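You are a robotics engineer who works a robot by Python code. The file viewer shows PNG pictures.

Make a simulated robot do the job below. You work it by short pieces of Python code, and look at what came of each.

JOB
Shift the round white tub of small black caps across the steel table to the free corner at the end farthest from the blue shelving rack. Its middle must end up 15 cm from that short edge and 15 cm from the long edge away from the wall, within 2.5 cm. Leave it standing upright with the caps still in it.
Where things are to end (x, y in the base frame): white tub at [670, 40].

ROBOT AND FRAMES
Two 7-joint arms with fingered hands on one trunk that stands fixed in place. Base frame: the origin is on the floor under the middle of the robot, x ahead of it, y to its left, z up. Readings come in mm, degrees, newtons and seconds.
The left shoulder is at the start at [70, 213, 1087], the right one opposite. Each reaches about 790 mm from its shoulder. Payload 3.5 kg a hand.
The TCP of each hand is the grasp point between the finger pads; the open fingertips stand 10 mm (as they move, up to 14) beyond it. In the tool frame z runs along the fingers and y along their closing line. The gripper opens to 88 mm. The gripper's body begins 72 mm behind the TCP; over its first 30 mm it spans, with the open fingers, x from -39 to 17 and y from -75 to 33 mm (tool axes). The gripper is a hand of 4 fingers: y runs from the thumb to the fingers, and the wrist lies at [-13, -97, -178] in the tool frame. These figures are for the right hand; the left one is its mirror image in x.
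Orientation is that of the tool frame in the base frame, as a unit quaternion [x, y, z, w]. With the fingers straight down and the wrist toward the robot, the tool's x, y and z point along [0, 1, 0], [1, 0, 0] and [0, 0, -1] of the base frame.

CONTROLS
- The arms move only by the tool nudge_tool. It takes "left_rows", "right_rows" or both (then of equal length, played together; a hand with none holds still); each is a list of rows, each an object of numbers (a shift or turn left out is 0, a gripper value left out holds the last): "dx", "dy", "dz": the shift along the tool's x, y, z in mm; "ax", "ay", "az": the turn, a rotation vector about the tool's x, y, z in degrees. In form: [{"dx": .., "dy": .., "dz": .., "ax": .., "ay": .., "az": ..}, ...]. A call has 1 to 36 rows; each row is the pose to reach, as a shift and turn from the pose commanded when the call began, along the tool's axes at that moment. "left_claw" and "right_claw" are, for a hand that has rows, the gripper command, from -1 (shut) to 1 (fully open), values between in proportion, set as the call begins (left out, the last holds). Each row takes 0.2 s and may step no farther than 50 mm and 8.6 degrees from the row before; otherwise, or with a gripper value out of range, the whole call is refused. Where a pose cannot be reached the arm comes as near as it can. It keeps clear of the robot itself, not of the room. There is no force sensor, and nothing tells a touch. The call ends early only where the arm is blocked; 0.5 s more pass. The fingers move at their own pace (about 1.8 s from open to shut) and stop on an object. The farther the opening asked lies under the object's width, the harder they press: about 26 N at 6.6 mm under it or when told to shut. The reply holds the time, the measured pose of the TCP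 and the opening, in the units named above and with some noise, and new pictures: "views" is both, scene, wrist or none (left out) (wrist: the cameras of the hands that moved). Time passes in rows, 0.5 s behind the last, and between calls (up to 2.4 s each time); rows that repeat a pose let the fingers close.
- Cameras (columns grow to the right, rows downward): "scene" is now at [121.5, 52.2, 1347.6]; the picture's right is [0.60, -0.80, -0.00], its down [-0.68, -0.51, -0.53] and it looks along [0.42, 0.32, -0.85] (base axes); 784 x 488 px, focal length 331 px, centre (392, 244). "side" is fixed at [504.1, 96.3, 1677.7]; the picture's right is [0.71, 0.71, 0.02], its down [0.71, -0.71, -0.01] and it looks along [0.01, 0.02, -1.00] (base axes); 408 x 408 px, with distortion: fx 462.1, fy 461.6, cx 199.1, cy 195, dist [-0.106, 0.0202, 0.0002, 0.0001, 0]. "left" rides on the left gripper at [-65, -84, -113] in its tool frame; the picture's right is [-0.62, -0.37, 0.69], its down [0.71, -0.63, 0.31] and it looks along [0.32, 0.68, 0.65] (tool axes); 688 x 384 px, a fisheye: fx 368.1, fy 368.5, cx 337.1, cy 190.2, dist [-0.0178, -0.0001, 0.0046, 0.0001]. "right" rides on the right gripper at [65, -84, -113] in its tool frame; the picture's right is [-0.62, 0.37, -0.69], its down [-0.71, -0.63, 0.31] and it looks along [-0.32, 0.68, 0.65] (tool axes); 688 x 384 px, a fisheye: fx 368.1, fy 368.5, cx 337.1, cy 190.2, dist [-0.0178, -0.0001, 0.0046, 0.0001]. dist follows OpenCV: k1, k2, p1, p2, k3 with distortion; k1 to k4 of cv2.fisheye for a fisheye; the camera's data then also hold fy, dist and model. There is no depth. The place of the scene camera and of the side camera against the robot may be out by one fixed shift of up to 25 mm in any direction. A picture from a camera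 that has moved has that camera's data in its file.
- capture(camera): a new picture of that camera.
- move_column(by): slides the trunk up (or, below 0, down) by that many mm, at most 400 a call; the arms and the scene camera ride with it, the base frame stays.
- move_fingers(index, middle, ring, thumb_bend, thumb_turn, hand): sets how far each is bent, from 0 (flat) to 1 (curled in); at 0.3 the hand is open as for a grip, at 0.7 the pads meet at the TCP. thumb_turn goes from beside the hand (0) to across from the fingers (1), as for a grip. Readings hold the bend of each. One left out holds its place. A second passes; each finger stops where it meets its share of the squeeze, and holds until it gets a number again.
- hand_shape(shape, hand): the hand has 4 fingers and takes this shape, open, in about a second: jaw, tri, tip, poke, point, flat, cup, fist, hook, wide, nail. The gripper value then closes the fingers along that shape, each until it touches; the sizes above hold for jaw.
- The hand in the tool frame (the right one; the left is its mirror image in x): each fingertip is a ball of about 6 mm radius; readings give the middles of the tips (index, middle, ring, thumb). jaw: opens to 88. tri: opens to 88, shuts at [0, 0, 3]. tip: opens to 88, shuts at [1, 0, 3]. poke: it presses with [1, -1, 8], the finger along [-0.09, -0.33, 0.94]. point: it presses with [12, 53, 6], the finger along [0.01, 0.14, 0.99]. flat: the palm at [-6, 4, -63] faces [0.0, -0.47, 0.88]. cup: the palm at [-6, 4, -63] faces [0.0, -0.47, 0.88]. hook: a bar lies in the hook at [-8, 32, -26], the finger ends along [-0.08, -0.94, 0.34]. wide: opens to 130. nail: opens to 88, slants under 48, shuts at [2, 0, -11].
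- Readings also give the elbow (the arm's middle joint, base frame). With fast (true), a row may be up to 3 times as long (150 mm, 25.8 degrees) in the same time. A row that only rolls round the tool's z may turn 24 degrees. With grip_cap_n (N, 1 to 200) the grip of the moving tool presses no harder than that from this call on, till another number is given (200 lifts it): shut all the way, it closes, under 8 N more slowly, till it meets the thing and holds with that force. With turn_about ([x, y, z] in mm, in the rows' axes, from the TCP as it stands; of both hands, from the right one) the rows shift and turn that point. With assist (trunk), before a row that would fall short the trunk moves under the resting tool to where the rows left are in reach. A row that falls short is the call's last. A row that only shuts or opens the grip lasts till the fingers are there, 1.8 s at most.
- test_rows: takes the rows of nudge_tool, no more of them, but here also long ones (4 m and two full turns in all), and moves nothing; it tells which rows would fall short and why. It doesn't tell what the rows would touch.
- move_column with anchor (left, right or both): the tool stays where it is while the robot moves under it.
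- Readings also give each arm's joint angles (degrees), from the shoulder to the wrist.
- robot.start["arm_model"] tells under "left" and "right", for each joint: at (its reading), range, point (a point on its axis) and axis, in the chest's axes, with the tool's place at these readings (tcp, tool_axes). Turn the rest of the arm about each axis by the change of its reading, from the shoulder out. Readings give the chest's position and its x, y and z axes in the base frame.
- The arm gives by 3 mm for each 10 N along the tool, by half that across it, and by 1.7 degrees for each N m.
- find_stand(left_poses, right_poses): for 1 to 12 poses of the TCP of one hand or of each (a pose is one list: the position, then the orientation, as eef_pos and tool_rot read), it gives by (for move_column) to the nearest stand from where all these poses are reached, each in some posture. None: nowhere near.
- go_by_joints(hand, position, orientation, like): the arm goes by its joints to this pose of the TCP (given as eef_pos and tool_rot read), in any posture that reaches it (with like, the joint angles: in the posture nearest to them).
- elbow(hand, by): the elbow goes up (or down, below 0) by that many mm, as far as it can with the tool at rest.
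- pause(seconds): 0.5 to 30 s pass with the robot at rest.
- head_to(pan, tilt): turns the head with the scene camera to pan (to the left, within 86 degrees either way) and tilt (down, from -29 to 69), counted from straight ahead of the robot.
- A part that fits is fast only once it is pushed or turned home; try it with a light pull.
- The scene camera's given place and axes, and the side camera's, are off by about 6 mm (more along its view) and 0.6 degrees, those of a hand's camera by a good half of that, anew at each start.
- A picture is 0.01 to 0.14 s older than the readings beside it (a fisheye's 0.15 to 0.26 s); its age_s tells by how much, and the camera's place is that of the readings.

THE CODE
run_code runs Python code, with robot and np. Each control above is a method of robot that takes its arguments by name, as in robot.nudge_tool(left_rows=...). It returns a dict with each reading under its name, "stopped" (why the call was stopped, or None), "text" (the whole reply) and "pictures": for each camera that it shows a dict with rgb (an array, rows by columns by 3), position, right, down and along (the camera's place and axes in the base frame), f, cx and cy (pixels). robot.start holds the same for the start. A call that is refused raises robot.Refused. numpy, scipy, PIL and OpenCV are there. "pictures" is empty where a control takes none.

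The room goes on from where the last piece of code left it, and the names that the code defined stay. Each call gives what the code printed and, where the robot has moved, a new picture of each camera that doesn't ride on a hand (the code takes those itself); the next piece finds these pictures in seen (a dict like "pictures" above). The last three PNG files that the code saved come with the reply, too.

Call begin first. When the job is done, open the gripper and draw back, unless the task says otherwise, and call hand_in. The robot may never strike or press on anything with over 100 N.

Request:
begin()

```text
The code runs in /workdir/runs/start0.
clock: 0.0
left_eef_pos: [447.3, 344.6, 1051.3]
left_tool_rot: [0.707, 0.707, 0.0, 0.0]
left_width: 87.7
left_shape: jaw
left_bend: [0.3, 0.3, 0.3, 0.3, 0.97]
left_fingertips: [[-4.7, 48.5, 2.8], [9.1, 49.3, 3.6], [23.4, 50.0, 0.4], [-0.1, -50.1, 1.3]]
left_joint angles: [166.4, -7.0, -44.5, 119.1, -38.9, -17.9, -14.1]
left_elbow: [160.5, 196.0, 1369.3]
right_eef_pos: [542.2, -143.7, 1027.8]
right_tool_rot: [0.707, 0.707, -0.001, 0.0]
right_width: 87.8
right_shape: jaw
right_bend: [0.3, 0.3, 0.3, 0.3, 0.97]
right_fingertips: [[5.3, 50.1, 2.1], [-9.1, 50.1, 3.2], [-23.8, 50.3, 0.7], [0.4, -49.5, 0.7]]
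right_joint angles: [160.5, 0.9, 13.6, 107.1, 12.3, -16.8, 3.2]
right_elbow: [195.7, -209.3, 1357.0]
trunk travel left (down, up): [-650.0, 190.0]
chest position: [2.8, 1.2, 1086.6]
chest axes: [[1.0, 0.0, -0.0025], [0.0, 1.0, -0.0005], [0.0025, 0.0005, 1.0]]
head pan, tilt: [37.1, 57.9]
at 0 s; pictures: scene, side
```

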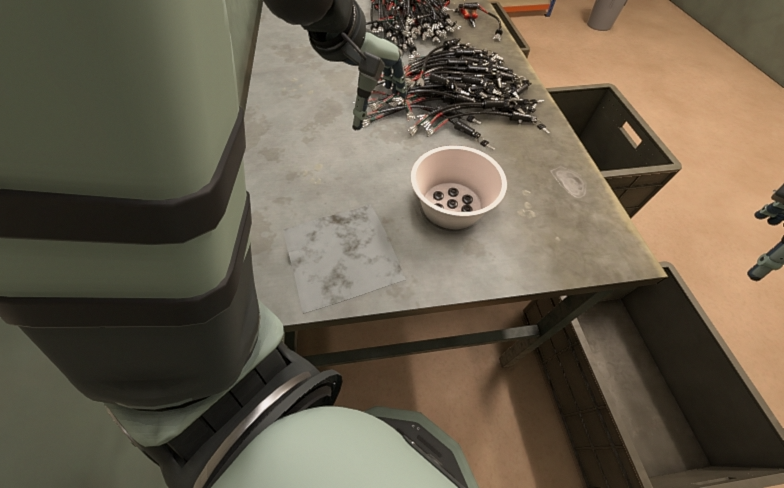

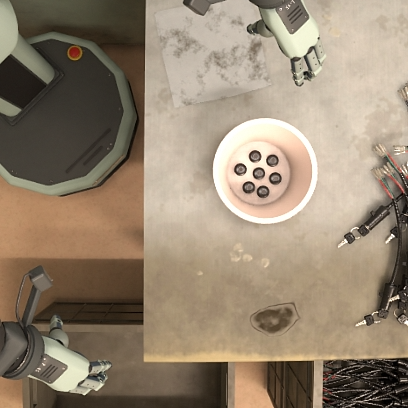

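```python
from PIL import Image
import cv2
st=robot.start
print(st.keys())
for k,p in st['pictures'].items():
    print(k,{a:b for a,b in p.items() if a!='rgb'})
    im=Image.fromarray(p['rgb']); im.resize((im.width*(2 if k=='scene' else 3),im.height*(2 if k=='scene' else 3)),Image.LANCZOS).save(f'{k}0.png')
print(st['arm_model'])
```

```text
dict_keys(['stopped', 'text', 'clock', 'left_eef_pos', 'left_tool_rot', 'left_width', 'left_shape', 'left_bend', 'left_fingertips', 'left_joint angles', 'left_elbow', 'right_eef_pos', 'right_tool_rot', 'right_width', 'right_shape', 'right_bend', 'right_fingertips', 'right_joint angles', 'right_elbow', 'trunk travel left (down, up)', 'chest position', 'chest axes', 'head pan, tilt', 'pictures', 'arm_model'])
scene {'position': array([ 121.5,   52.2, 1347.6]), 'right': array([ 0.6039, -0.7971, -0.0012]), 'down': array([-0.6765, -0.5118, -0.5296]), 'along': array([ 0.4215,  0.3206, -0.8483]), 'f': 331.1, 'cx': 392.0, 'cy': 244.0, 'age_s': 0.039}
right {'position': array([ 457.7,  -79.2, 1140.5]), 'right': array([ 0.3685, -0.6184,  0.694 ]), 'down': array([-0.6302, -0.7151, -0.3025]), 'along': array([ 0.6834, -0.3259, -0.6533]), 'f': 368.1, 'cx': 337.1, 'cy': 190.2, 'fy': 368.5, 'dist': array([-0.0178, -0.0001,  0.0046,  0.0001]), 'model': 'fisheye', 'age_s': 0.19}
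left {'position': array([ 362.3,  279.5, 1164. ]), 'right': array([-0.3684, -0.6205, -0.6922]), 'down': array([-0.6309,  0.7139, -0.3041]), 'along': array([ 0.6829,  0.3247, -0.6544]), 'f': 368.1, 'cx': 337.1, 'cy': 190.2, 'fy': 368.5, 'dist': array([-0.0178, -0.0001,  0.0046,  0.0001]), 'model': 'fisheye', 'age_s': 0.186}
side {'position': array([ 504.1,   96.3, 1677.7]), 'right': array([0.7069, 0.7069, 0.0229]), 'down': array([ 0.7072, -0.7069, -0.0119]), 'along': array([ 0.0077,  0.0246, -0.9997]), 'f': 462.1, 'cx': 199.1, 'cy': 195.0, 'fy': 461.6, 'dist': array([-1.06e-01,  2.02e-02,  2.00e-04,  1.00e-04,  0.00e+00]), 'model': 'radial', 'age_s': 0.039}
{'left': {'at': [166.36, -6.98, -44.53, 119.11, -38.9, -17.86, -14.13], 'range': [[-66.0, 170.0], [-23.0, 147.0], [-147.0, 147.0], [2.0, 144.0], [-84.0, 84.0], [-115.0, 115.0], [-172.0, 172.0]], 'point': [[67.2, 144.9, 0.4], [67.2, 212.4, 0.4], [87.7, 201.6, 85.9], [156.2, 196.5, 282.8], [285.2, 351.1, 185.9], [343.9, 356.6, 144.1], [377.2, 356.6, 100.3]], 'axis': [[0.0, -1.0, -0.0005], [-0.9724, -0.0001, 0.2333], [-0.2316, 0.122, -0.9651], [-0.6617, 0.7075, 0.2482], [0.5493, 0.2321, 0.8028], [0.1945, -0.9698, 0.1473], [-0.6051, -0.0004, 0.7962]], 'slides': [False, False, False, False, False, False, False], 'tcp': [441.6, 344.1, -33.3], 'tool_axes': [[0.0, 1.0, 0.0005], [1.0, 0.0, 0.0041], [0.0041, 0.0005, -1.0]]}, 'right': {'at': [160.52, 0.87, 13.56, 107.1, 12.3, -16.77, 3.23], 'range': [[-66.0, 170.0], [-23.0, 147.0], [-147.0, 147.0], [2.0, 144.0], [-84.0, 84.0], [-115.0, 115.0], [-172.0, 172.0]], 'point': [[67.2, -145.9, 0.3], [67.2, -213.4, 0.2], [96.6, -214.8, 83.8], [191.5, -211.2, 269.4], [381.4, -159.0, 163.9], [439.9, -157.8, 121.4], [473.2, -157.8, 77.6]], 'axis': [[0.0, -1.0, -0.0005], [0.9436, 0.0002, -0.3311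], [0.3311, -0.0156, 0.9435], [-0.2163, 0.972, 0.092], [-0.5866, -0.0541, -0.8081], [0.045, -0.9984, 0.0341], [0.6051, 0.0001, -0.7962]], 'slides': [False, False, False, False, False, False, False], 'tcp': [537.5, -145.2, -56.1], 'tool_axes': [[-0.0002, 1.0, 0.0], [1.0, 0.0002, 0.0041], [0.0041, 0.0, -1.0]]}}
at 0 s; pictures: scene0.png, side0.png
```

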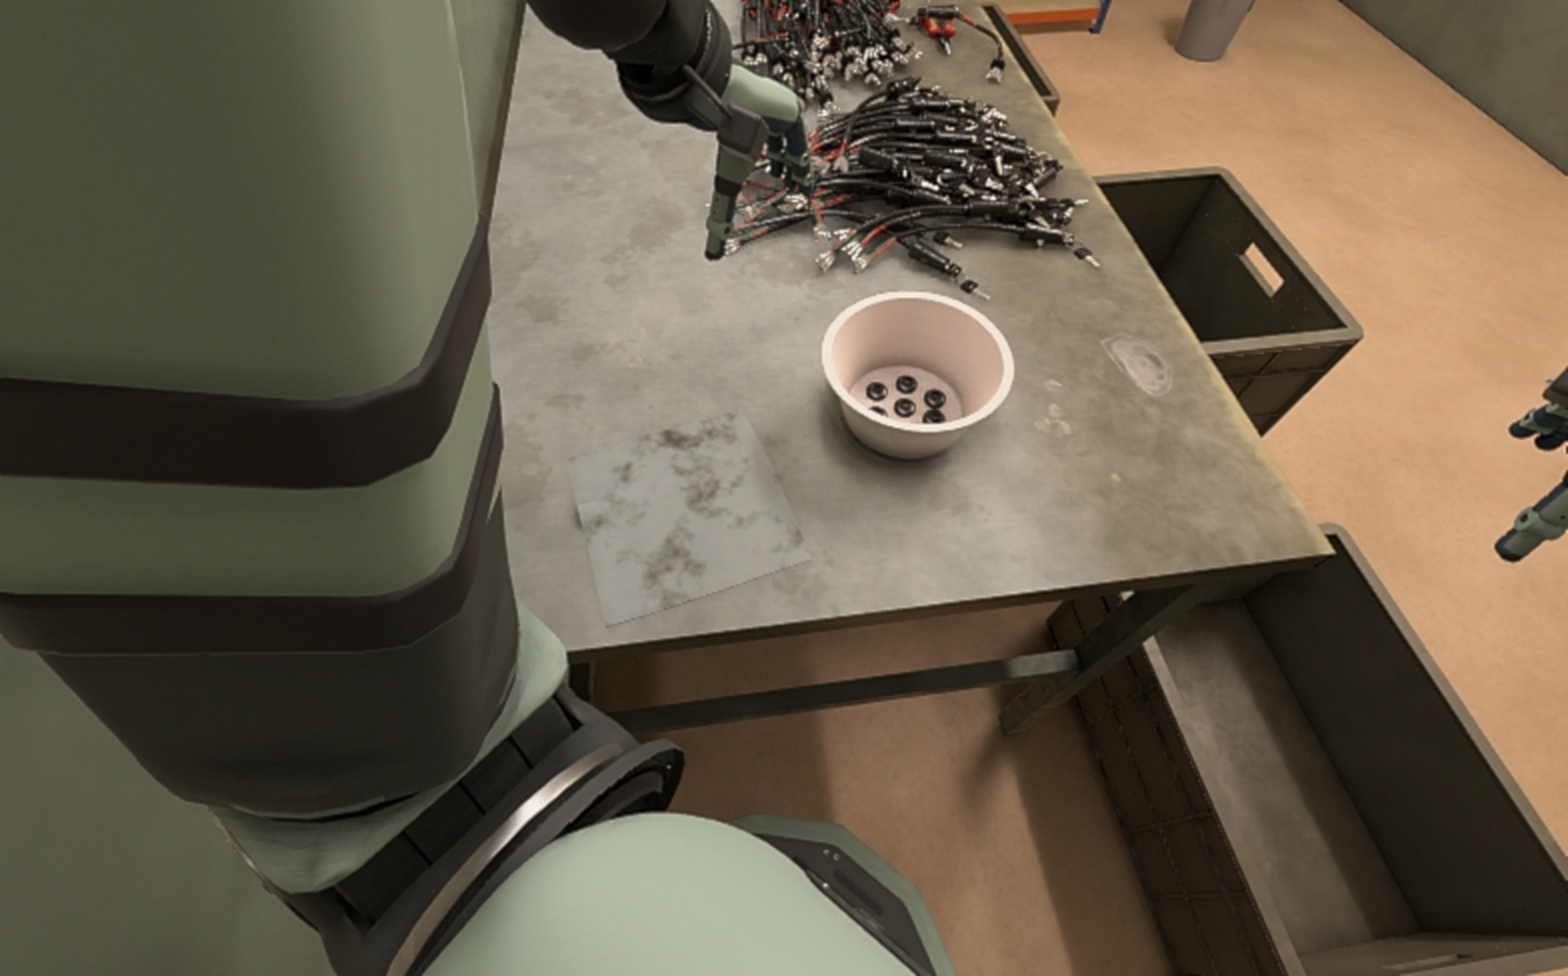

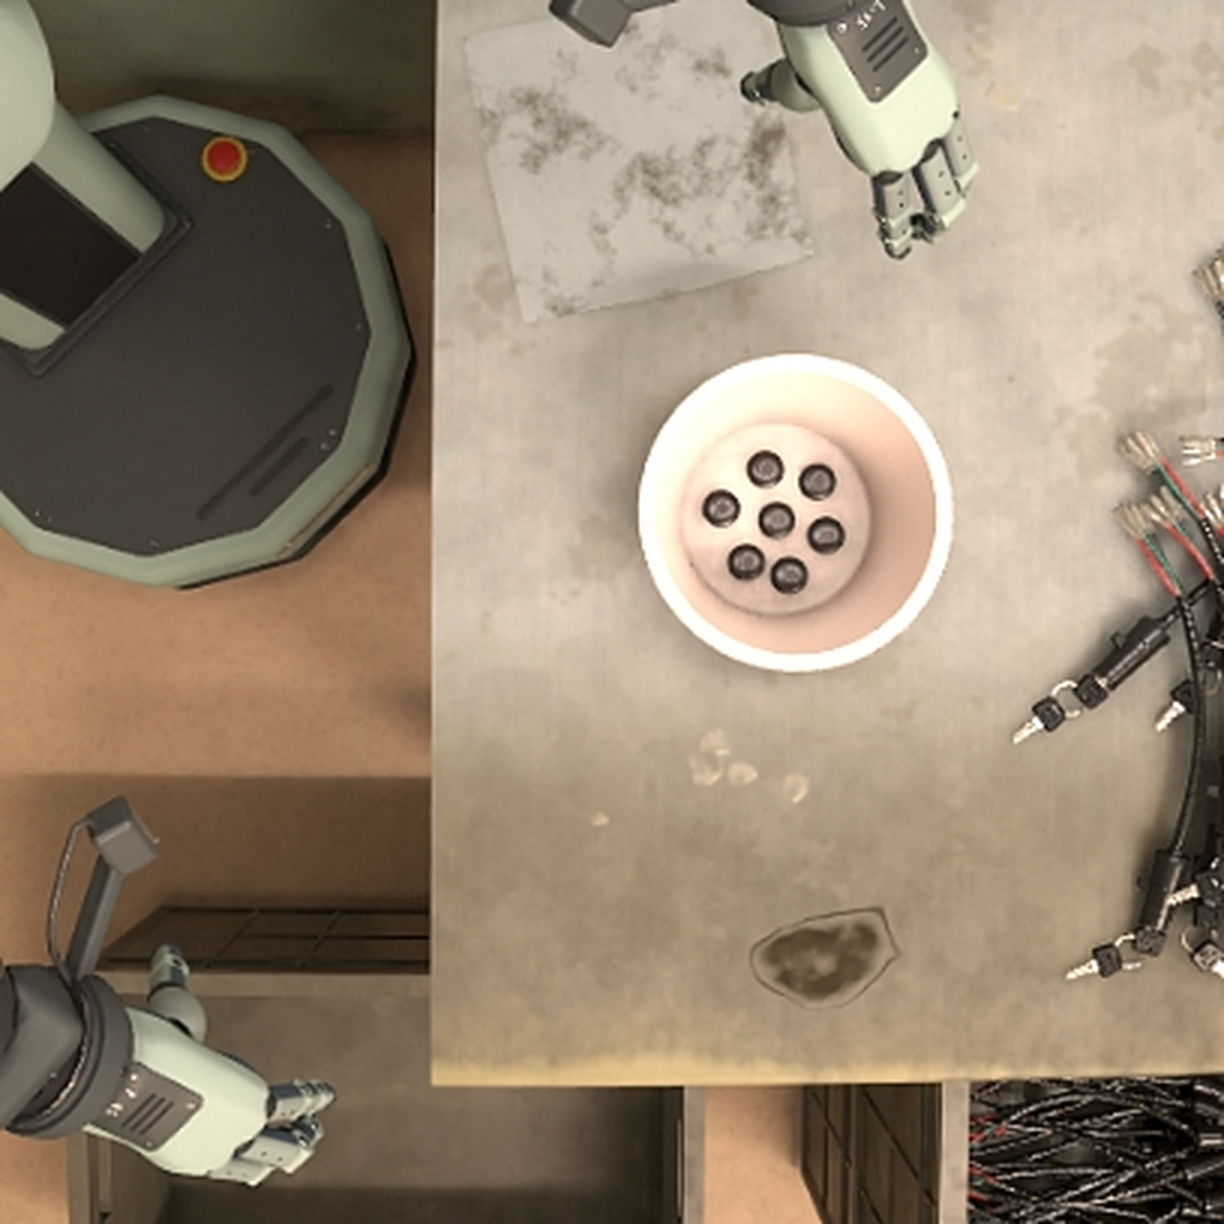

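```python
for k in ['left','right']:
    im=Image.fromarray(st['pictures'][k]['rgb']); im.resize((im.width*2,im.height*2),Image.LANCZOS).save(f'{k}0.png')
from scipy.spatial.transform import Rotation as R
from scipy.optimize import least_squares
def KD(p):
    K=np.array([[p['f'],0,p['cx']],[0,p.get('fy',p['f']),p['cy']],[0,0,1.]])
    return K,np.array(p.get('dist',np.zeros(5)),float)
def ray(p,u,v):
    K,D=KD(p); pt=np.array([[[u,v]]],float)
    if p.get('model')=='fisheye': x=cv2.fisheye.undistortPoints(pt,K,D.reshape(4,1))[0,0]
    else: x=cv2.undistortPoints(pt,K,D)[0,0]
    d=x[0]*p['right']+x[1]*p['down']+p['along']; return d/np.linalg.norm(d)
def proj(p,X):
    K,D=KD(p); X=np.atleast_2d(np.array(X,float))-p['position']
    c=np.stack([X@p['right'],X@p['down'],X@p['along']],1)
    if p.get('model')=='fisheye':
        r=np.hypot(c[:,0],c[:,1]); th=np.arctan2(r,c[:,2]); td=th*(1+D[0]*th**2+D[1]*th**4+D[2]*th**6+D[3]*th**8)
        return np.stack([K[0,0]*td*c[:,0]/r+K[0,2],K[1,1]*td*c[:,1]/r+K[1,2]],1)
    return cv2.projectPoints(c,np.zeros(3),np.zeros(3),K,D)[0][:,0]
def onz(p,u,v,z):
    d=ray(p,u,v); return p['position']+d*(z-p['position'][2])/d[2]
def tri(obs):
    A=np.zeros((3,3));b=np.zeros(3)
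    for p,u,v in obs:
        d=ray(p,u,v);M=np.eye(3)-np.outer(d,d);A+=M;b+=M@p['position']
    X=np.linalg.solve(A,b)
    return X,[np.linalg.norm(np.cross(X-p['position'],ray(p,u,v))) for p,u,v in obs]
P0=st['pictures']
sc,sd=P0['scene'],P0['side']
def s2(u,v): return (u+.5)/2-.5,(v+.5)/2-.5
def s3(u,v): return (u+.5)/3-.5,(v+.5)/3-.5
print('corner',tri([(sc,*s2(1333,553)),(sd,*s3(432,1085))]))
print('cloth',tri([(sc,*s2(811,558)),(sd,*s3(527,323))]))
print('cloth',tri([(sc,*s2(607,625)),(sd,*s3(466,37))]))
print('cloth',tri([(sc,*s2(742,410)),(sd,*s3(816,257))]))
print('cap',tri([(sc,*s2(904,408)),(sd,*s3(776,520))]))
print('key',tri([(sc,*s2(990,297)),(sd,*s3(1015,741))]))
print('key',tri([(sc,*s2(1099,266)),(sd,*s3(1068,977))]))
```

```text
corner (array([ 665.6587342 , -193.1988437 ,  774.50461021]), [np.float64(2.218992031305522), np.float64(2.2189920313054743)])
cloth (array([357.34845758, 203.83241392, 777.26281419]), [np.float64(3.3614261334815256), np.float64(3.361426133481559)])
cloth (array([192.24747546, 311.55229657, 775.77919975]), [np.float64(3.154708220888826), np.float64(3.1547082208889514)])
cloth (array([459.81409695, 372.02444282, 772.71091835]), [np.float64(3.1430137442241124), np.float64(3.1430137442239396)])
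cap (array([562.85719554, 227.43651818, 782.36184524]), [np.float64(2.948505980228904), np.float64(2.9485059802288687)])
key (array([777.83661999, 236.5400562 , 779.99939005]), [np.float64(3.748023254617995), np.float64(3.7480232546179058)])
key (array([917.25038208, 152.33326134, 776.76885435]), [np.float64(3.1548531222334826), np.float64(3.154853122233511)])
at 0 s; pictures: left0.png, right0.png
```

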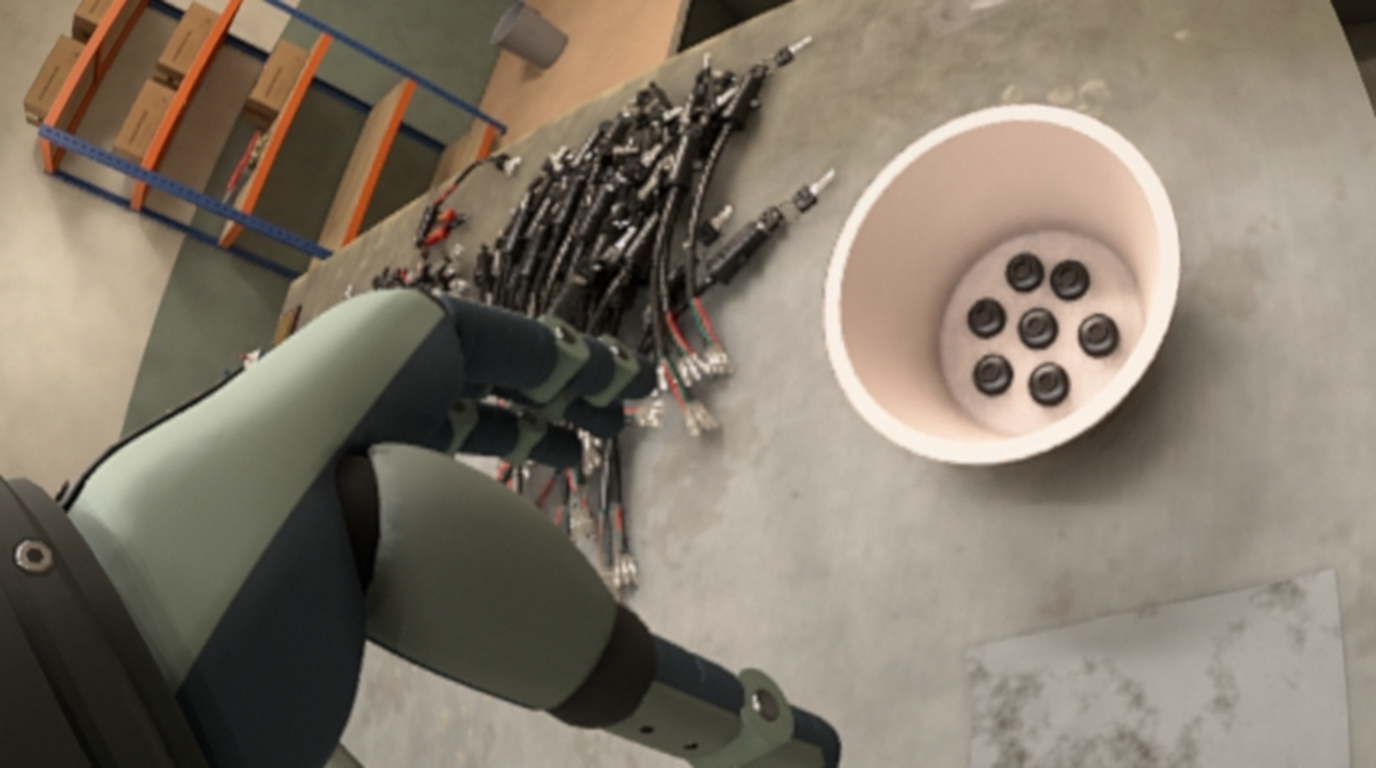

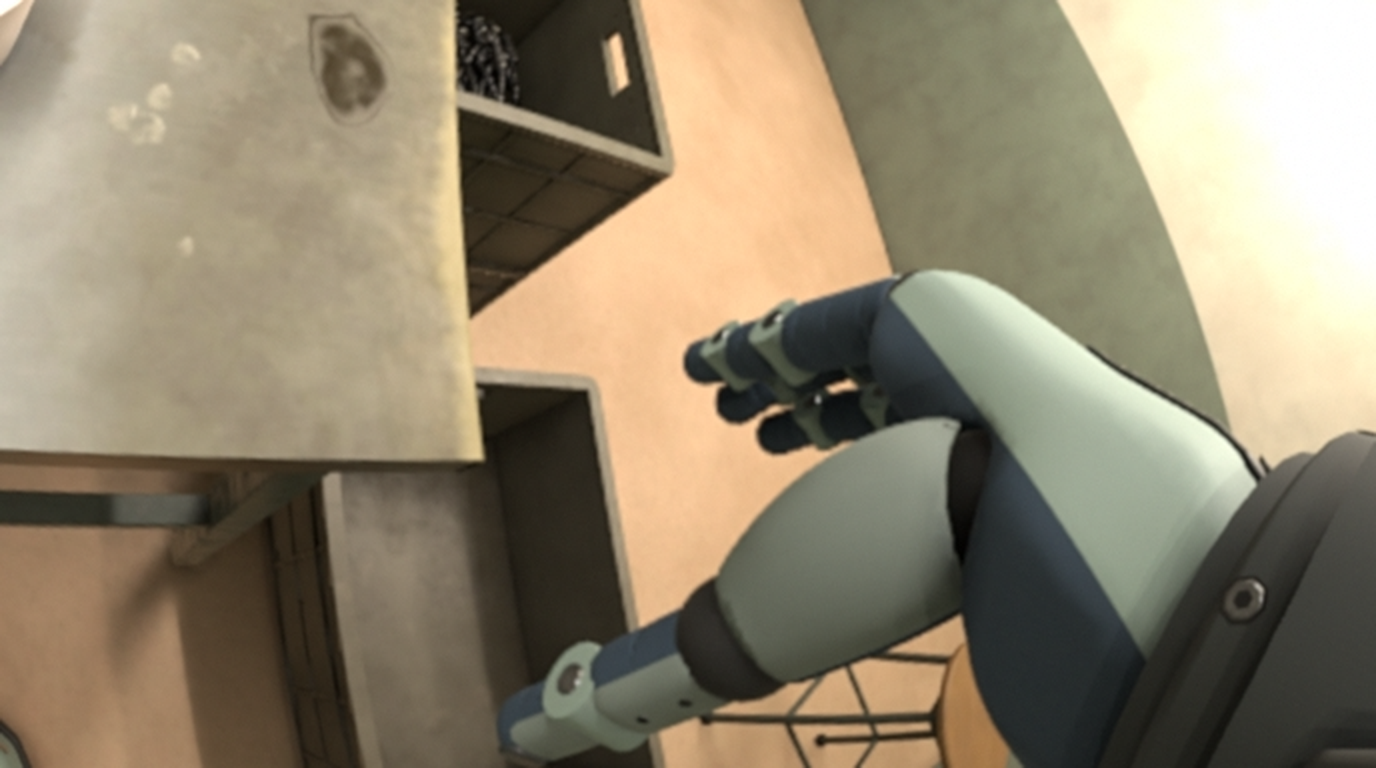

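```python
lf,rt=P0['left'],P0['right']
for z in [750,760,770,780]:
    print(z,'corner r',onz(rt,*s2(483,461),z).round(1),'cloth l',onz(lf,*s2(1334,569),z).round(1),onz(lf,*s2(965,648),z).round(1),'cap',onz(lf,*s2(1037,327),z+8).round(1),'key',onz(lf,*s2(833,172),z+3).round(1),onz(lf,*s2(811,39),z+3).round(1))
print('spot lr',tri([(lf,*s2(1183,35)),(rt,*s2(186,245))]))
print('spot ss',tri([(sc,*s2(1115,478)),(sd,*s3(600,820))]))
print('spot2 lr',tri([(lf,*s2(1012,96)),(rt,*s2(186,54))]))
print('spot2 ss',tri([(sc,*s2(1052,386)),(sd,*s3(795,787))]))
```

```text
750 corner r [ 687.7 -186.6  750. ] cloth l [351.6 223.5 750. ] [464.1 409.8 750. ] cap [578.5 252.1 758. ] key [811.7 264.2 753. ] [959.  173.5 753. ]
760 corner r [ 681.8 -183.9  760. ] cloth l [351.8 224.9 760. ] [461.7 406.6 760. ] cap [573.2 252.8 768. ] key [800.7 264.5 763. ] [944.4 176.1 763. ]
770 corner r [ 675.9 -181.1  770. ] cloth l [352.1 226.2 770. ] [459.2 403.5 770. ] cap [567.9 253.5 778. ] key [789.8 264.9 773. ] [929.9 178.6 773. ]
780 corner r [ 670.  -178.4  780. ] cloth l [352.4 227.6 780. ] [456.7 400.3 780. ] cap [562.5 254.2 788. ] key [778.9 265.3 783. ] [915.4 181.2 783. ]
spot lr (array([628.06871742,  27.69259642, 768.66303388]), [np.float64(1.3508480167939756), np.float64(1.350848016794015)])
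spot ss (array([619.73123889,   8.32760416, 776.43694049]), [np.float64(3.0833481083142975), np.float64(3.0833481083143064)])
spot2 lr (array([708.44855619, 136.27698062, 767.54598518]), [np.float64(0.8314011733450419), np.float64(0.831401173344932)])
spot2 ss (array([695.52972579, 113.33916255, 775.76475729]), [np.float64(3.1165912577760557), np.float64(3.1165912577760864)])
at 0 s; pictures: none, as the robot has not moved
```

```python
from scipy.ndimage import map_coordinates
def rim_edges(p,C,r,n=72,span=14):
    # returns outer and inner edge pixels of the bright rim
    g=p['rgb'].astype(float)[:,:,2]
    out=[];inn=[]
    for a in np.linspace(0,2*np.pi,n,endpoint=False):
        rr=np.linspace(r-span-8,r+span,200)
        X=np.stack([C[0]+rr*np.cos(a),C[1]+rr*np.sin(a),np.full_like(rr,C[2])],1)
        uv=proj(p,X)
        if uv[:,0].min()<1 or uv[:,1].min()<1 or uv[:,0].max()>g.shape[1]-2 or uv[:,1].max()>g.shape[0]-2: continue
        v=map_coordinates(g,[uv[:,1],uv[:,0]],order=1)
        from scipy.ndimage import gaussian_filter1d
        d=gaussian_filter1d(v,4,order=1)
        i=np.argmin(d); out.append(uv[i]); j=np.argmax(d[:max(i,1)]); inn.append(uv[j])
    return np.array(out),np.array(inn)
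def fit_circle_z(p,pts,z):
    X=np.array([onz(p,u,v,z) for u,v in pts])
    c=X[:,:2].mean(0)
    s=least_squares(lambda q:np.hypot(X[:,0]-q[0],X[:,1]-q[1])-q[2],[c[0],c[1],90],loss='soft_l1',f_scale=0.5)
    return s.x,np.median(np.abs(s.fun))
man={'side':[s3(795,353),s3(953,510),s3(795,671),s3(639,512)],
 'scene':[s2(915,291),s2(1014,365),s2(925,432),s2(821,355)],
 'left':[s2(1030,103),s2(1180,255),s2(975,464),s2(824,310)]}
for z in [850,860,870,880,890]:
    print(z,[ (k,fit_circle_z(P0[k],v,z)[0].round(1)) for k,v in man.items()])
```

```text
850 [('side', array([563.3, 233. ,  95.6])), ('scene', array([575.3, 228.9,  96.3])), ('left', array([573.9, 252.3, 100.4]))]
860 [('side', array([562.6, 231.3,  94.4])), ('scene', array([566.2, 225.4,  94.4])), ('left', array([567.2, 253.1,  97.2]))]
870 [('side', array([561.9, 229.7,  93.3])), ('scene', array([557.1, 221.8,  92.4])), ('left', array([560.5, 254. ,  94. ]))]
880 [('side', array([561.2, 228. ,  92.1])), ('scene', array([548. , 218.3,  90.5])), ('left', array([553.7, 254.9,  90.8]))]
890 [('side', array([560.4, 226.4,  91. ])), ('scene', array([538.9, 214.7,  88.6])), ('left', array([547. , 255.7,  87.6]))]
at 0 s; pictures: none, as the robot has not moved
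```

```python
init={'side':(562.3,230.5,865),'scene':(561.7,223.6,865),'left':(563.8,253.5,865)}
E={}
for k,C in init.items():
    o,i=rim_edges(P0[k],C,94,span=8)
    E[k]=(o,i)
    for z in [855,860,865,870,875]:
        a=fit_circle_z(P0[k],o,z); b=fit_circle_z(P0[k],i,z)
        print(k,z,a[0].round(1),round(a[1],2),b[0].round(1),round(b[1],2))
def crop(p,box,s,name,pts=None):
    im=Image.fromarray(p['rgb']).crop(box); im=im.resize((im.width*s,im.height*s),Image.BICUBIC)
    a=np.array(im)
    if pts is not None:
        for u,v in pts: cv2.circle(a,(int((u-box[0]+.5)*s),int((v-box[1]+.5)*s)),2,(255,0,0),-1)
    Image.fromarray(a).save(name)
crop(sc,(395,130,525,245),8,'c1.png')
crop(lf,(400,40,610,260),5,'c2.png',np.vstack(E['left']))
```

```text
side 855 [562.9 231.8  95. ] 0.19 [562.9 231.6  84.8] 0.21
side 860 [562.6 231.   94.4] 0.19 [562.6 230.7  84.3] 0.21
side 865 [562.2 230.1  93.8] 0.19 [562.2 229.9  83.8] 0.21
side 870 [561.9 229.3  93.2] 0.18 [561.8 229.1  83.3] 0.21
side 875 [561.5 228.5  92.6] 0.18 [561.5 228.3  82.8] 0.21
scene 855 [571.2 227.5  95. ] 0.27 [570.5 227.1  85. ] 0.37
scene 860 [566.6 225.7  94.1] 0.27 [565.9 225.3  84.1] 0.37
scene 865 [562.1 224.   93.1] 0.27 [561.4 223.5  83.3] 0.36
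scene 870 [557.5 222.2  92.1] 0.26 [556.8 221.8  82.4] 0.36
scene 875 [552.9 220.4  91.2] 0.26 [552.3 220.   81.5] 0.36
left 855 [570.7 253.   98.7] 0.13 [570.4 253.1  88.3] 0.29
left 860 [567.3 253.4  97.1] 0.13 [567.  253.5  86.8] 0.29
left 865 [563.9 253.8  95.5] 0.13 [563.6 253.9  85.4] 0.28
left 870 [560.5 254.2  93.9] 0.13 [560.3 254.4  84. ] 0.28
left 875 [557.2 254.7  92.3] 0.13 [556.9 254.8  82.5] 0.27
at 0 s; pictures: c1.png, c2.png
```

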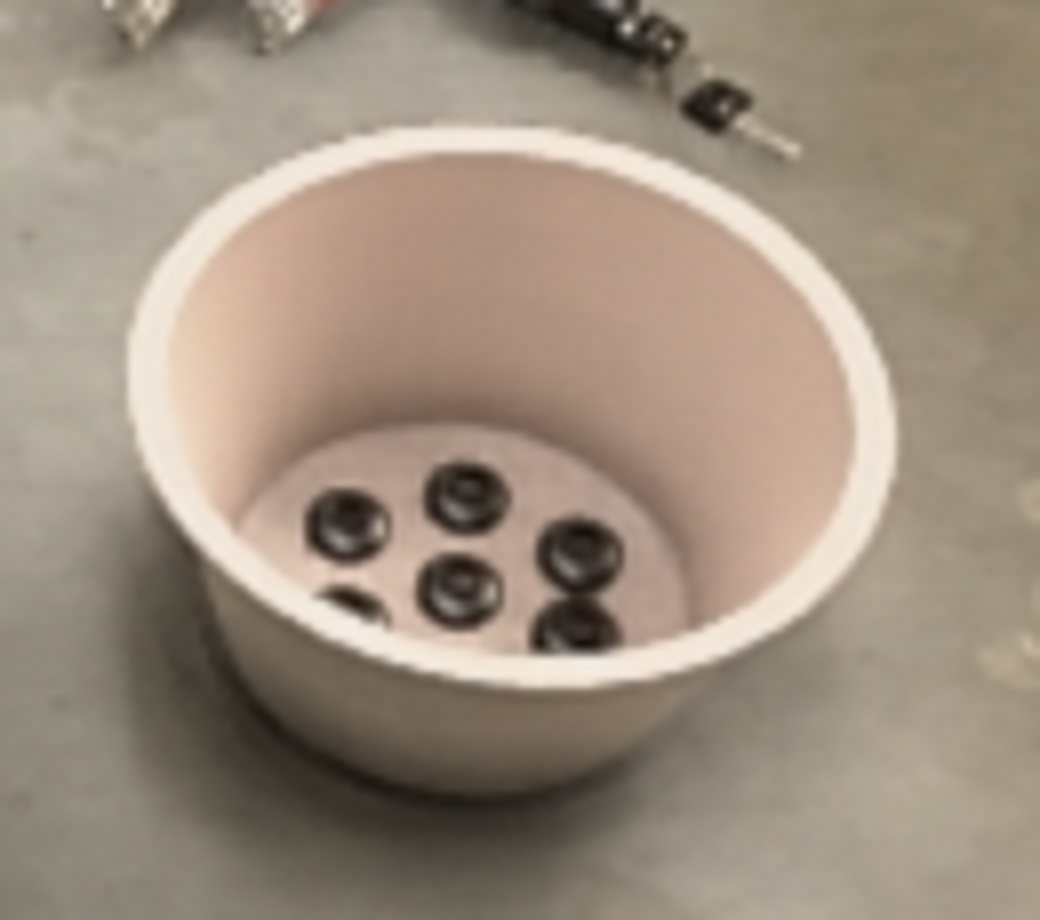

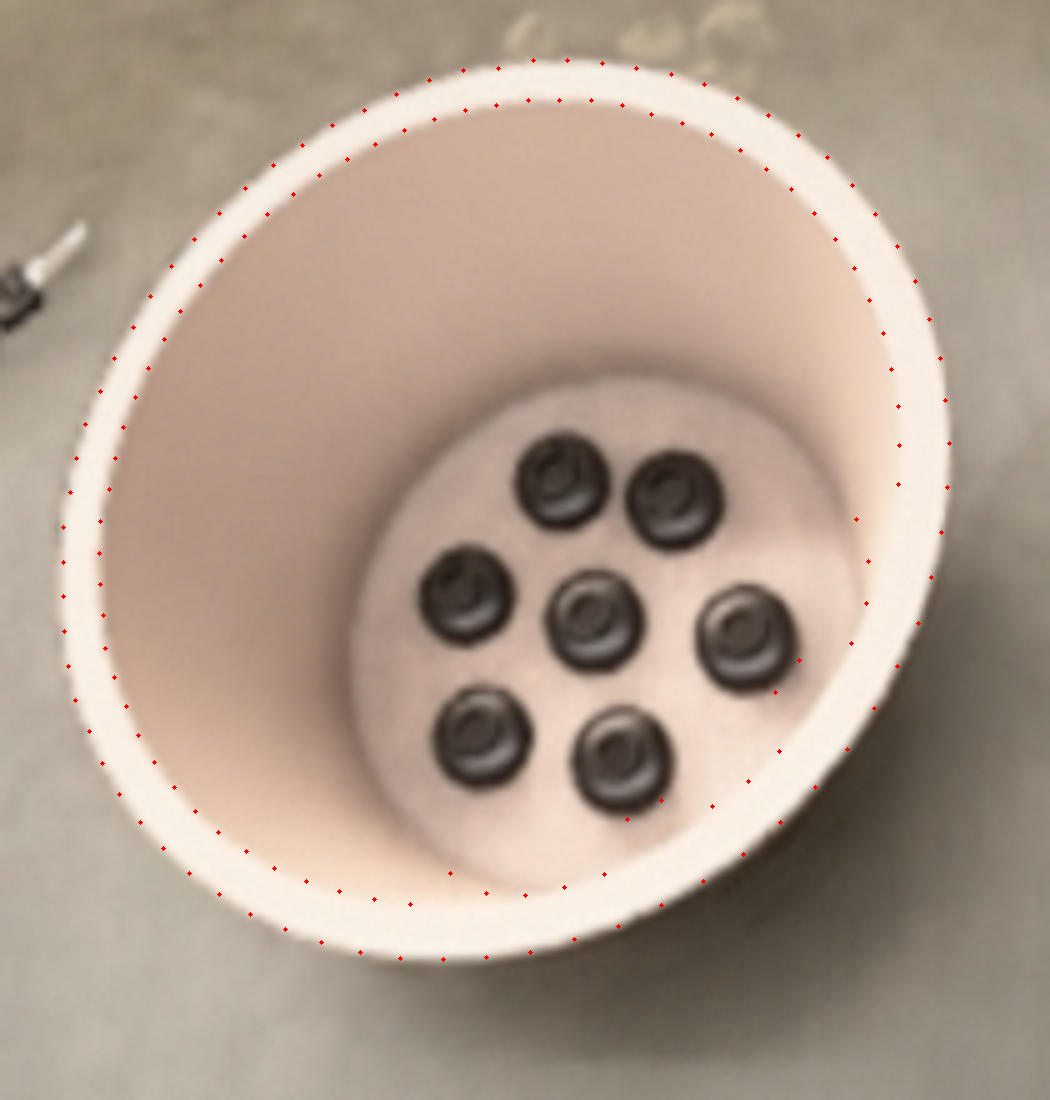

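```python
for (u,v) in [(480,795),(380,783),(600,768),(300,738)]:
    X=onz(sc,395+(u+.5)/8-.5,130+(v+.5)/8-.5,774); print('outer bottom r',np.hypot(X[0]-562,X[1]-224).round(1))
print(fit_circle_z(sd,[s3(680,520),s3(872,520),s3(776,423),s3(776,616)],778))
last=st
def pose(h,r=None):
    r=r or last
    return np.array(r[h+'_eef_pos'],float),R.from_quat(r[h+'_tool_rot'])
def ori(theta,tilt):
    t=np.radians(theta);a=np.radians(tilt)
    hdir=np.array([np.cos(t),np.sin(t),0]);up=np.array([0,0,1.])
    z=np.sin(a)*hdir-np.cos(a)*up; y=np.cos(a)*hdir+np.sin(a)*up
    return R.from_matrix(np.stack([np.cross(y,z),y,z],1))
cmd={h:pose(h) for h in ['left','right']}
def mkrows(h,way,step=25,astep=5,ease=False):
    p0,R0=cmd[h]; rows=[]; pa,Ra=p0,R0
    for pb,Rb in way:
        pb=np.array(pb,float); rv=(Ra.inv()*Rb).as_rotvec()
        n=max(1,int(np.ceil(max(np.linalg.norm(pb-pa)/step,np.degrees(np.linalg.norm(rv))/astep)*(1.57 if ease else 1))))
        for i in range(1,n+1):
            s=i/n
            if ease: s=(1-np.cos(np.pi*s))/2
            d=R0.inv().apply(pa+(pb-pa)*s-p0); a=np.degrees((R0.inv()*Ra*R.from_rotvec(rv*s)).as_rotvec())
            rows.append(dict(zip(['dx','dy','dz','ax','ay','az'],[float(x) for x in [*d,*a]])))
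        pa,Ra=pb,Rb
    return rows
def show(r,h):
    p,Q=pose(h,r); print('stopped',r['stopped'],'pos',p,'err',(p-cmd[h][0]).round(1),'ang err',np.degrees((cmd[h][1].inv()*Q).as_rotvec()).round(1),'w',r[h+'_width'],'elbow',r[h+'_elbow'],'J',r[h+'_joint angles'],'chest',r['chest position']); print(r[h+'_fingertips'],r[h+'_bend'])
def go(h,way,step=25,astep=5,ease=False,hold=0,**kw):
    global last
    rows=mkrows(h,way,step,astep,ease); rows+= [rows[-1]]*hold
    r=robot.nudge_tool(**{h+'_rows':rows},**kw); last=r
    cmd[h]=(np.array(way[-1][0],float),way[-1][1]); show(r,h)
    if r['stopped']: print(r['text']); cmd[h]=pose(h,r)
    return r
C0=np.array([565,253.]); T=np.array([670,40.])
for th in [20,30,40]:
    Q=ori(th,13); hd=np.array([np.cos(np.radians(th)),np.sin(np.radians(th))])
    g=np.r_[C0-79*hd,838]; e=np.r_[T-79*hd,838]; zt=Q.apply([0,0,1])
    way=[(g-110*zt,Q),(g,Q),(g+[0,0,25],Q),(e+[0,0,25],Q),(e,Q),(e-110*zt,Q)]
    print(th,robot.test_rows(right_rows=mkrows('right',way,step=50,astep=8))['text'])
```

```text
outer bottom r 59.6
outer bottom r 60.7
outer bottom r 61.4
outer bottom r 60.5
(array([562.42550814, 231.51840055,  63.14218886]), np.float64(0.02571766421004895))
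20 right hand would fall short: row 8 (row 8: the arm would meet the robot's body; short by 12.0 mm and 1.0 degrees; another posture of the arm reaches the last pose; with assist the robot looks for a place from which the rows are in reach)
right fingertips at the last pose, as now bent (base frame): [[616.0, 25.0, 955.0], [621.0, 12.0, 954.0], [626.0, -1.0, 957.0], [526.0, -13.0, 934.0]]
30 every row is in reach
right fingertips at the last pose, as now bent (base frame): [[619.0, 16.0, 955.0], [627.0, 4.0, 954.0], [633.0, -8.0, 957.0], [538.0, -37.0, 934.0]]
40 every row is in reach
right fingertips at the last pose, as now bent (base frame): [[624.0, 7.0, 955.0], [634.0, -3.0, 954.0], [642.0, -14.0, 957.0], [553.0, -59.0, 934.0]]
at 0 s; pictures: scene, side
```

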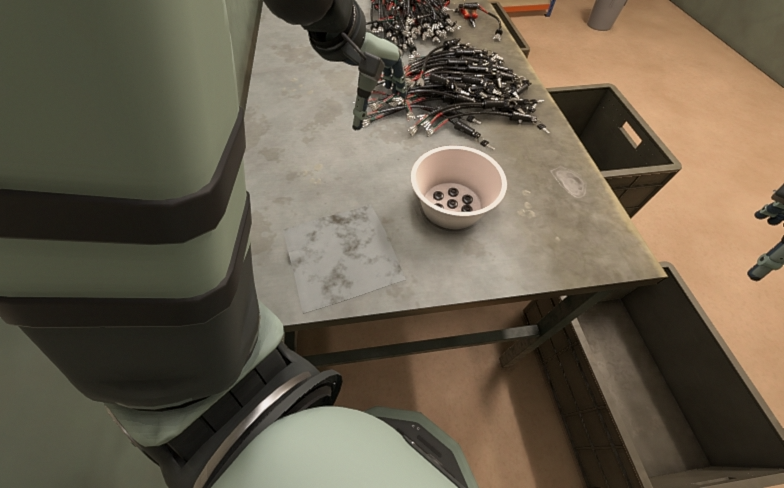

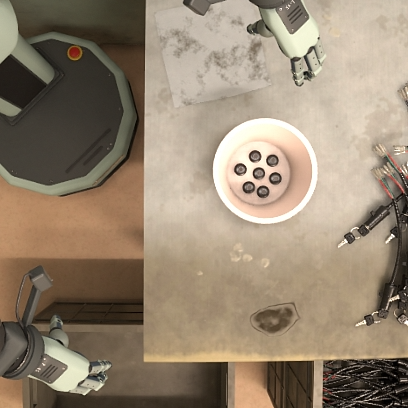

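```python
TH=45; Q=ori(TH,13); hd=np.array([np.cos(np.radians(TH)),np.sin(np.radians(TH))]); zt=Q.apply([0,0,1])
r1=go('right',[([520,30,980],ori(25,8))],views='wrist')
def save(p,name,s=2):
    im=Image.fromarray(p['rgb']); im.resize((im.width*s,im.height*s),Image.LANCZOS).save(name)
pa=robot.capture(camera='right')['pictures']['right']; save(pa,'r1.png')
r2=go('right',[([490,150,950],Q)],views='wrist')
pb=robot.capture(camera='right')['pictures']['right']; save(pb,'r2.png')
```

```text
stopped None pos [519.5  29.3 979.8] err [-0.5 -0.7 -0.2] ang err [-0.1 -0.1 -0.1] w 87.8 elbow [222.6, -151.9, 1334.7] J [153.5, -8.9, 28.9, 108.8, 7.1, 1.8, -0.6] chest [2.9, 1.6, 1087.1]
[[5.3, 50.1, 2.1], [-9.1, 50.1, 3.2], [-23.8, 50.3, 0.7], [0.4, -49.5, 0.7]] [0.3, 0.3, 0.3, 0.3, 0.97]
stopped None pos [490.9 148.8 950.1] err [ 0.9 -1.2  0.1] ang err [-0.   0.1 -0.1] w 87.8 elbow [261.9, -127.9, 1295.8] J [142.3, -12.9, 39.9, 101.1, 5.2, 8.4, -14.4] chest [3.1, 1.1, 1086.9]
[[5.3, 50.1, 2.1], [-9.1, 50.1, 3.2], [-23.8, 50.3, 0.7], [0.4, -49.5, 0.7]] [0.3, 0.3, 0.3, 0.3, 0.97]
at 5 s; pictures: scene, side, r1.png, r2.png
```

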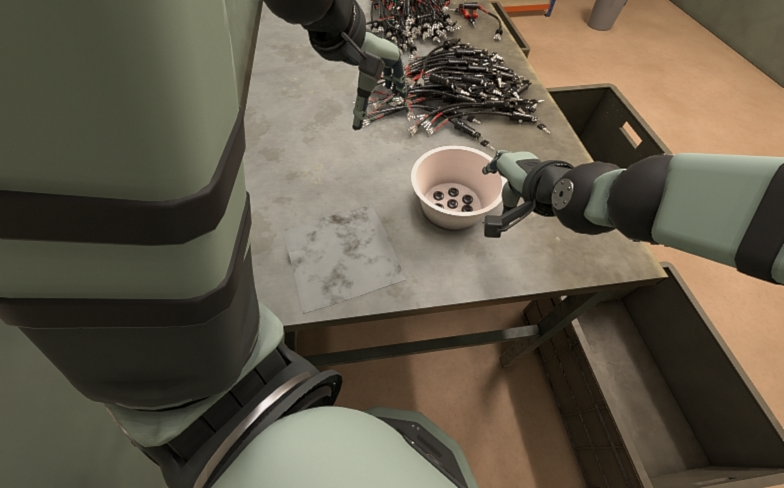

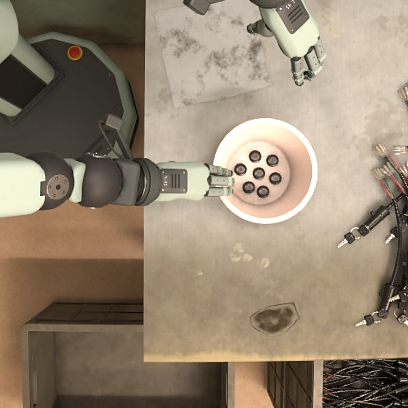

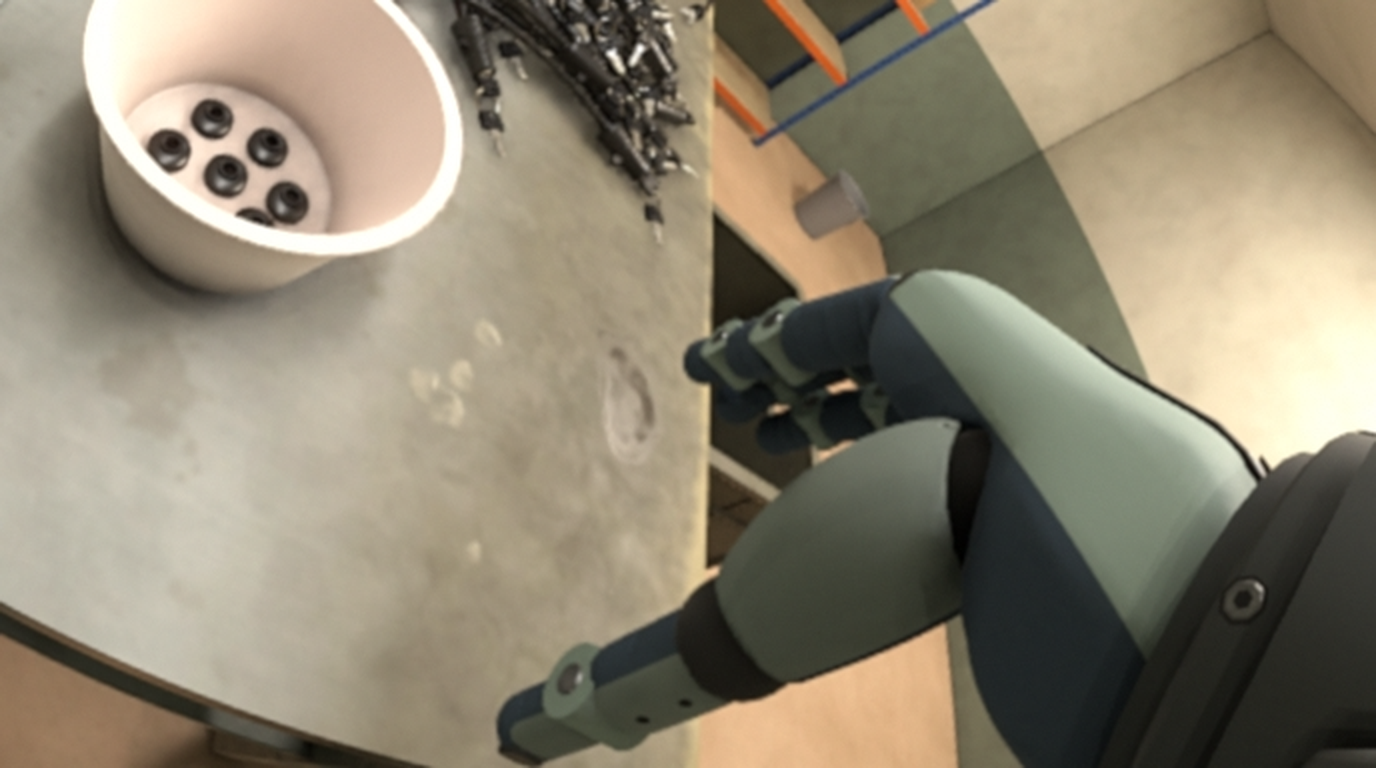

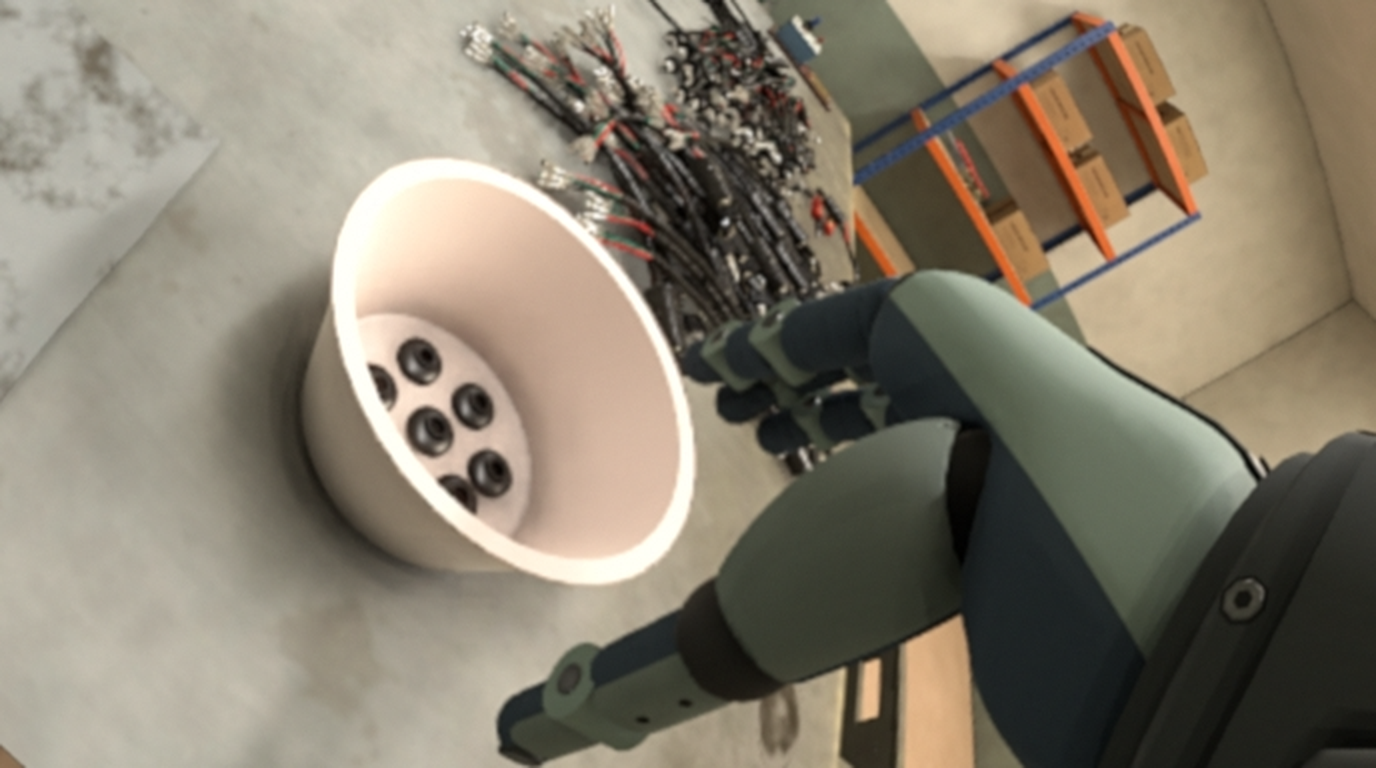

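```python
ea=[s2(84,50),s2(95,105),s2(463,130),s2(320,256),s2(440,210),s2(180,212)]
eb=[s2(440,158),s2(331,275),s2(694,455),s2(595,584),s2(400,468),s2(600,243)]
for z in [855,860,865,870,875]:
    print(z,fit_circle_z(pa,ea,z)[0].round(1),fit_circle_z(pb,eb,z)[0].round(1))
oa,ia=rim_edges(pa,(*fit_circle_z(pa,ea,865)[0][:2],865),94,span=6)
ob,ib=rim_edges(pb,(*fit_circle_z(pb,eb,865)[0][:2],865),94,span=6)
for z in [855,860,865,870,875]:
    a=fit_circle_z(pa,oa,z);b=fit_circle_z(pb,ob,z);print(z,a[0].round(1),round(a[1],2),b[0].round(1),round(b[1],2),fit_circle_z(pb,ib,z)[0].round(1))
print('spot',tri([(pa,*s2(474,551)),(rt,*s2(186,245))]))
print('spot2',tri([(pa,*s2(487,333)),(rt,*s2(186,54))]))
print('cap',tri([(pa,*s2(226,175)),(pb,*s2(430,431)),(lf,*s2(1037,327))]))
print('cloth',tri([(pb,*s2(220,143)),(lf,*s2(965,648))]))
```

```text
855 [574.2 255.6  99.2] [580.  253.9 101.1]
860 [570.3 251.   96.9] [574.2 250.2  98.4]
865 [566.4 246.3  94.7] [568.4 246.5  95.7]
870 [562.5 241.6  92.5] [562.7 242.9  92.9]
875 [558.6 236.9  90.3] [556.9 239.2  90.2]
855 [573.9 256.5  99.2] 0.16 [580.1 253.7 101.1] 0.27 [578.5 252.6  90.1]
860 [570.  251.8  97. ] 0.15 [574.3 250.1  98.4] 0.26 [572.7 248.9  87.7]
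865 [566.1 247.1  94.8] 0.15 [568.5 246.4  95.7] 0.26 [567.  245.3  85.3]
870 [562.3 242.4  92.5] 0.15 [562.7 242.7  92.9] 0.25 [561.3 241.7  82.8]
875 [558.4 237.7  90.3] 0.14 [557.  239.1  90.2] 0.24 [555.5 238.   80.4]
spot (array([625.91193436,  25.87191782, 776.44875774]), [np.float64(0.018726513674358465), np.float64(0.01872651367453437)])
spot2 (array([706.88422433, 134.56970639, 771.88980848]), [np.float64(0.40181810781687766), np.float64(0.4018181078168166)])
cap (array([571.78664693, 251.96815286, 775.54951322]), [np.float64(0.8457691567555756), np.float64(3.1959823871259063), np.float64(2.6294026270139805)])
cloth (array([462.97263272, 404.33408146, 766.43415753]), [np.float64(2.844514118850797), np.float64(2.844514118850942)])
at 5 s; pictures: none, as the robot has not moved
```

```python
C0=np.array([566,248.]); xt=Q.apply([1,0,0])
g=np.r_[C0-78.5*hd,837]+4*xt
print(g)
r=go('right',[(g-60*zt,Q)],step=15,right_claw=0.3,hold=2)
save(robot.capture(camera='right')['pictures']['right'],'r1.png')
save(robot.capture(camera='left')['pictures']['left'],'l1.png')
```

```text
[507.66369055 195.3205448  837.        ]
stopped None pos [498.  184.9 896.8] err [-0.1 -0.9  1.3] ang err [-0.   0.1 -0.1] w 59.0 elbow [309.0, -122.7, 1238.0] J [126.0, -13.7, 47.8, 92.0, 16.4, 12.9, -22.8] chest [3.0, 1.9, 1086.0]
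[[4.8, 34.0, 4.2], [-9.1, 33.6, 3.0], [-22.5, 34.3, -0.3], [-0.4, -34.7, 2.9]] [0.44, 0.44, 0.44, 0.43, 0.99]
at 6 s; pictures: scene, side, r1.png, l1.png
```

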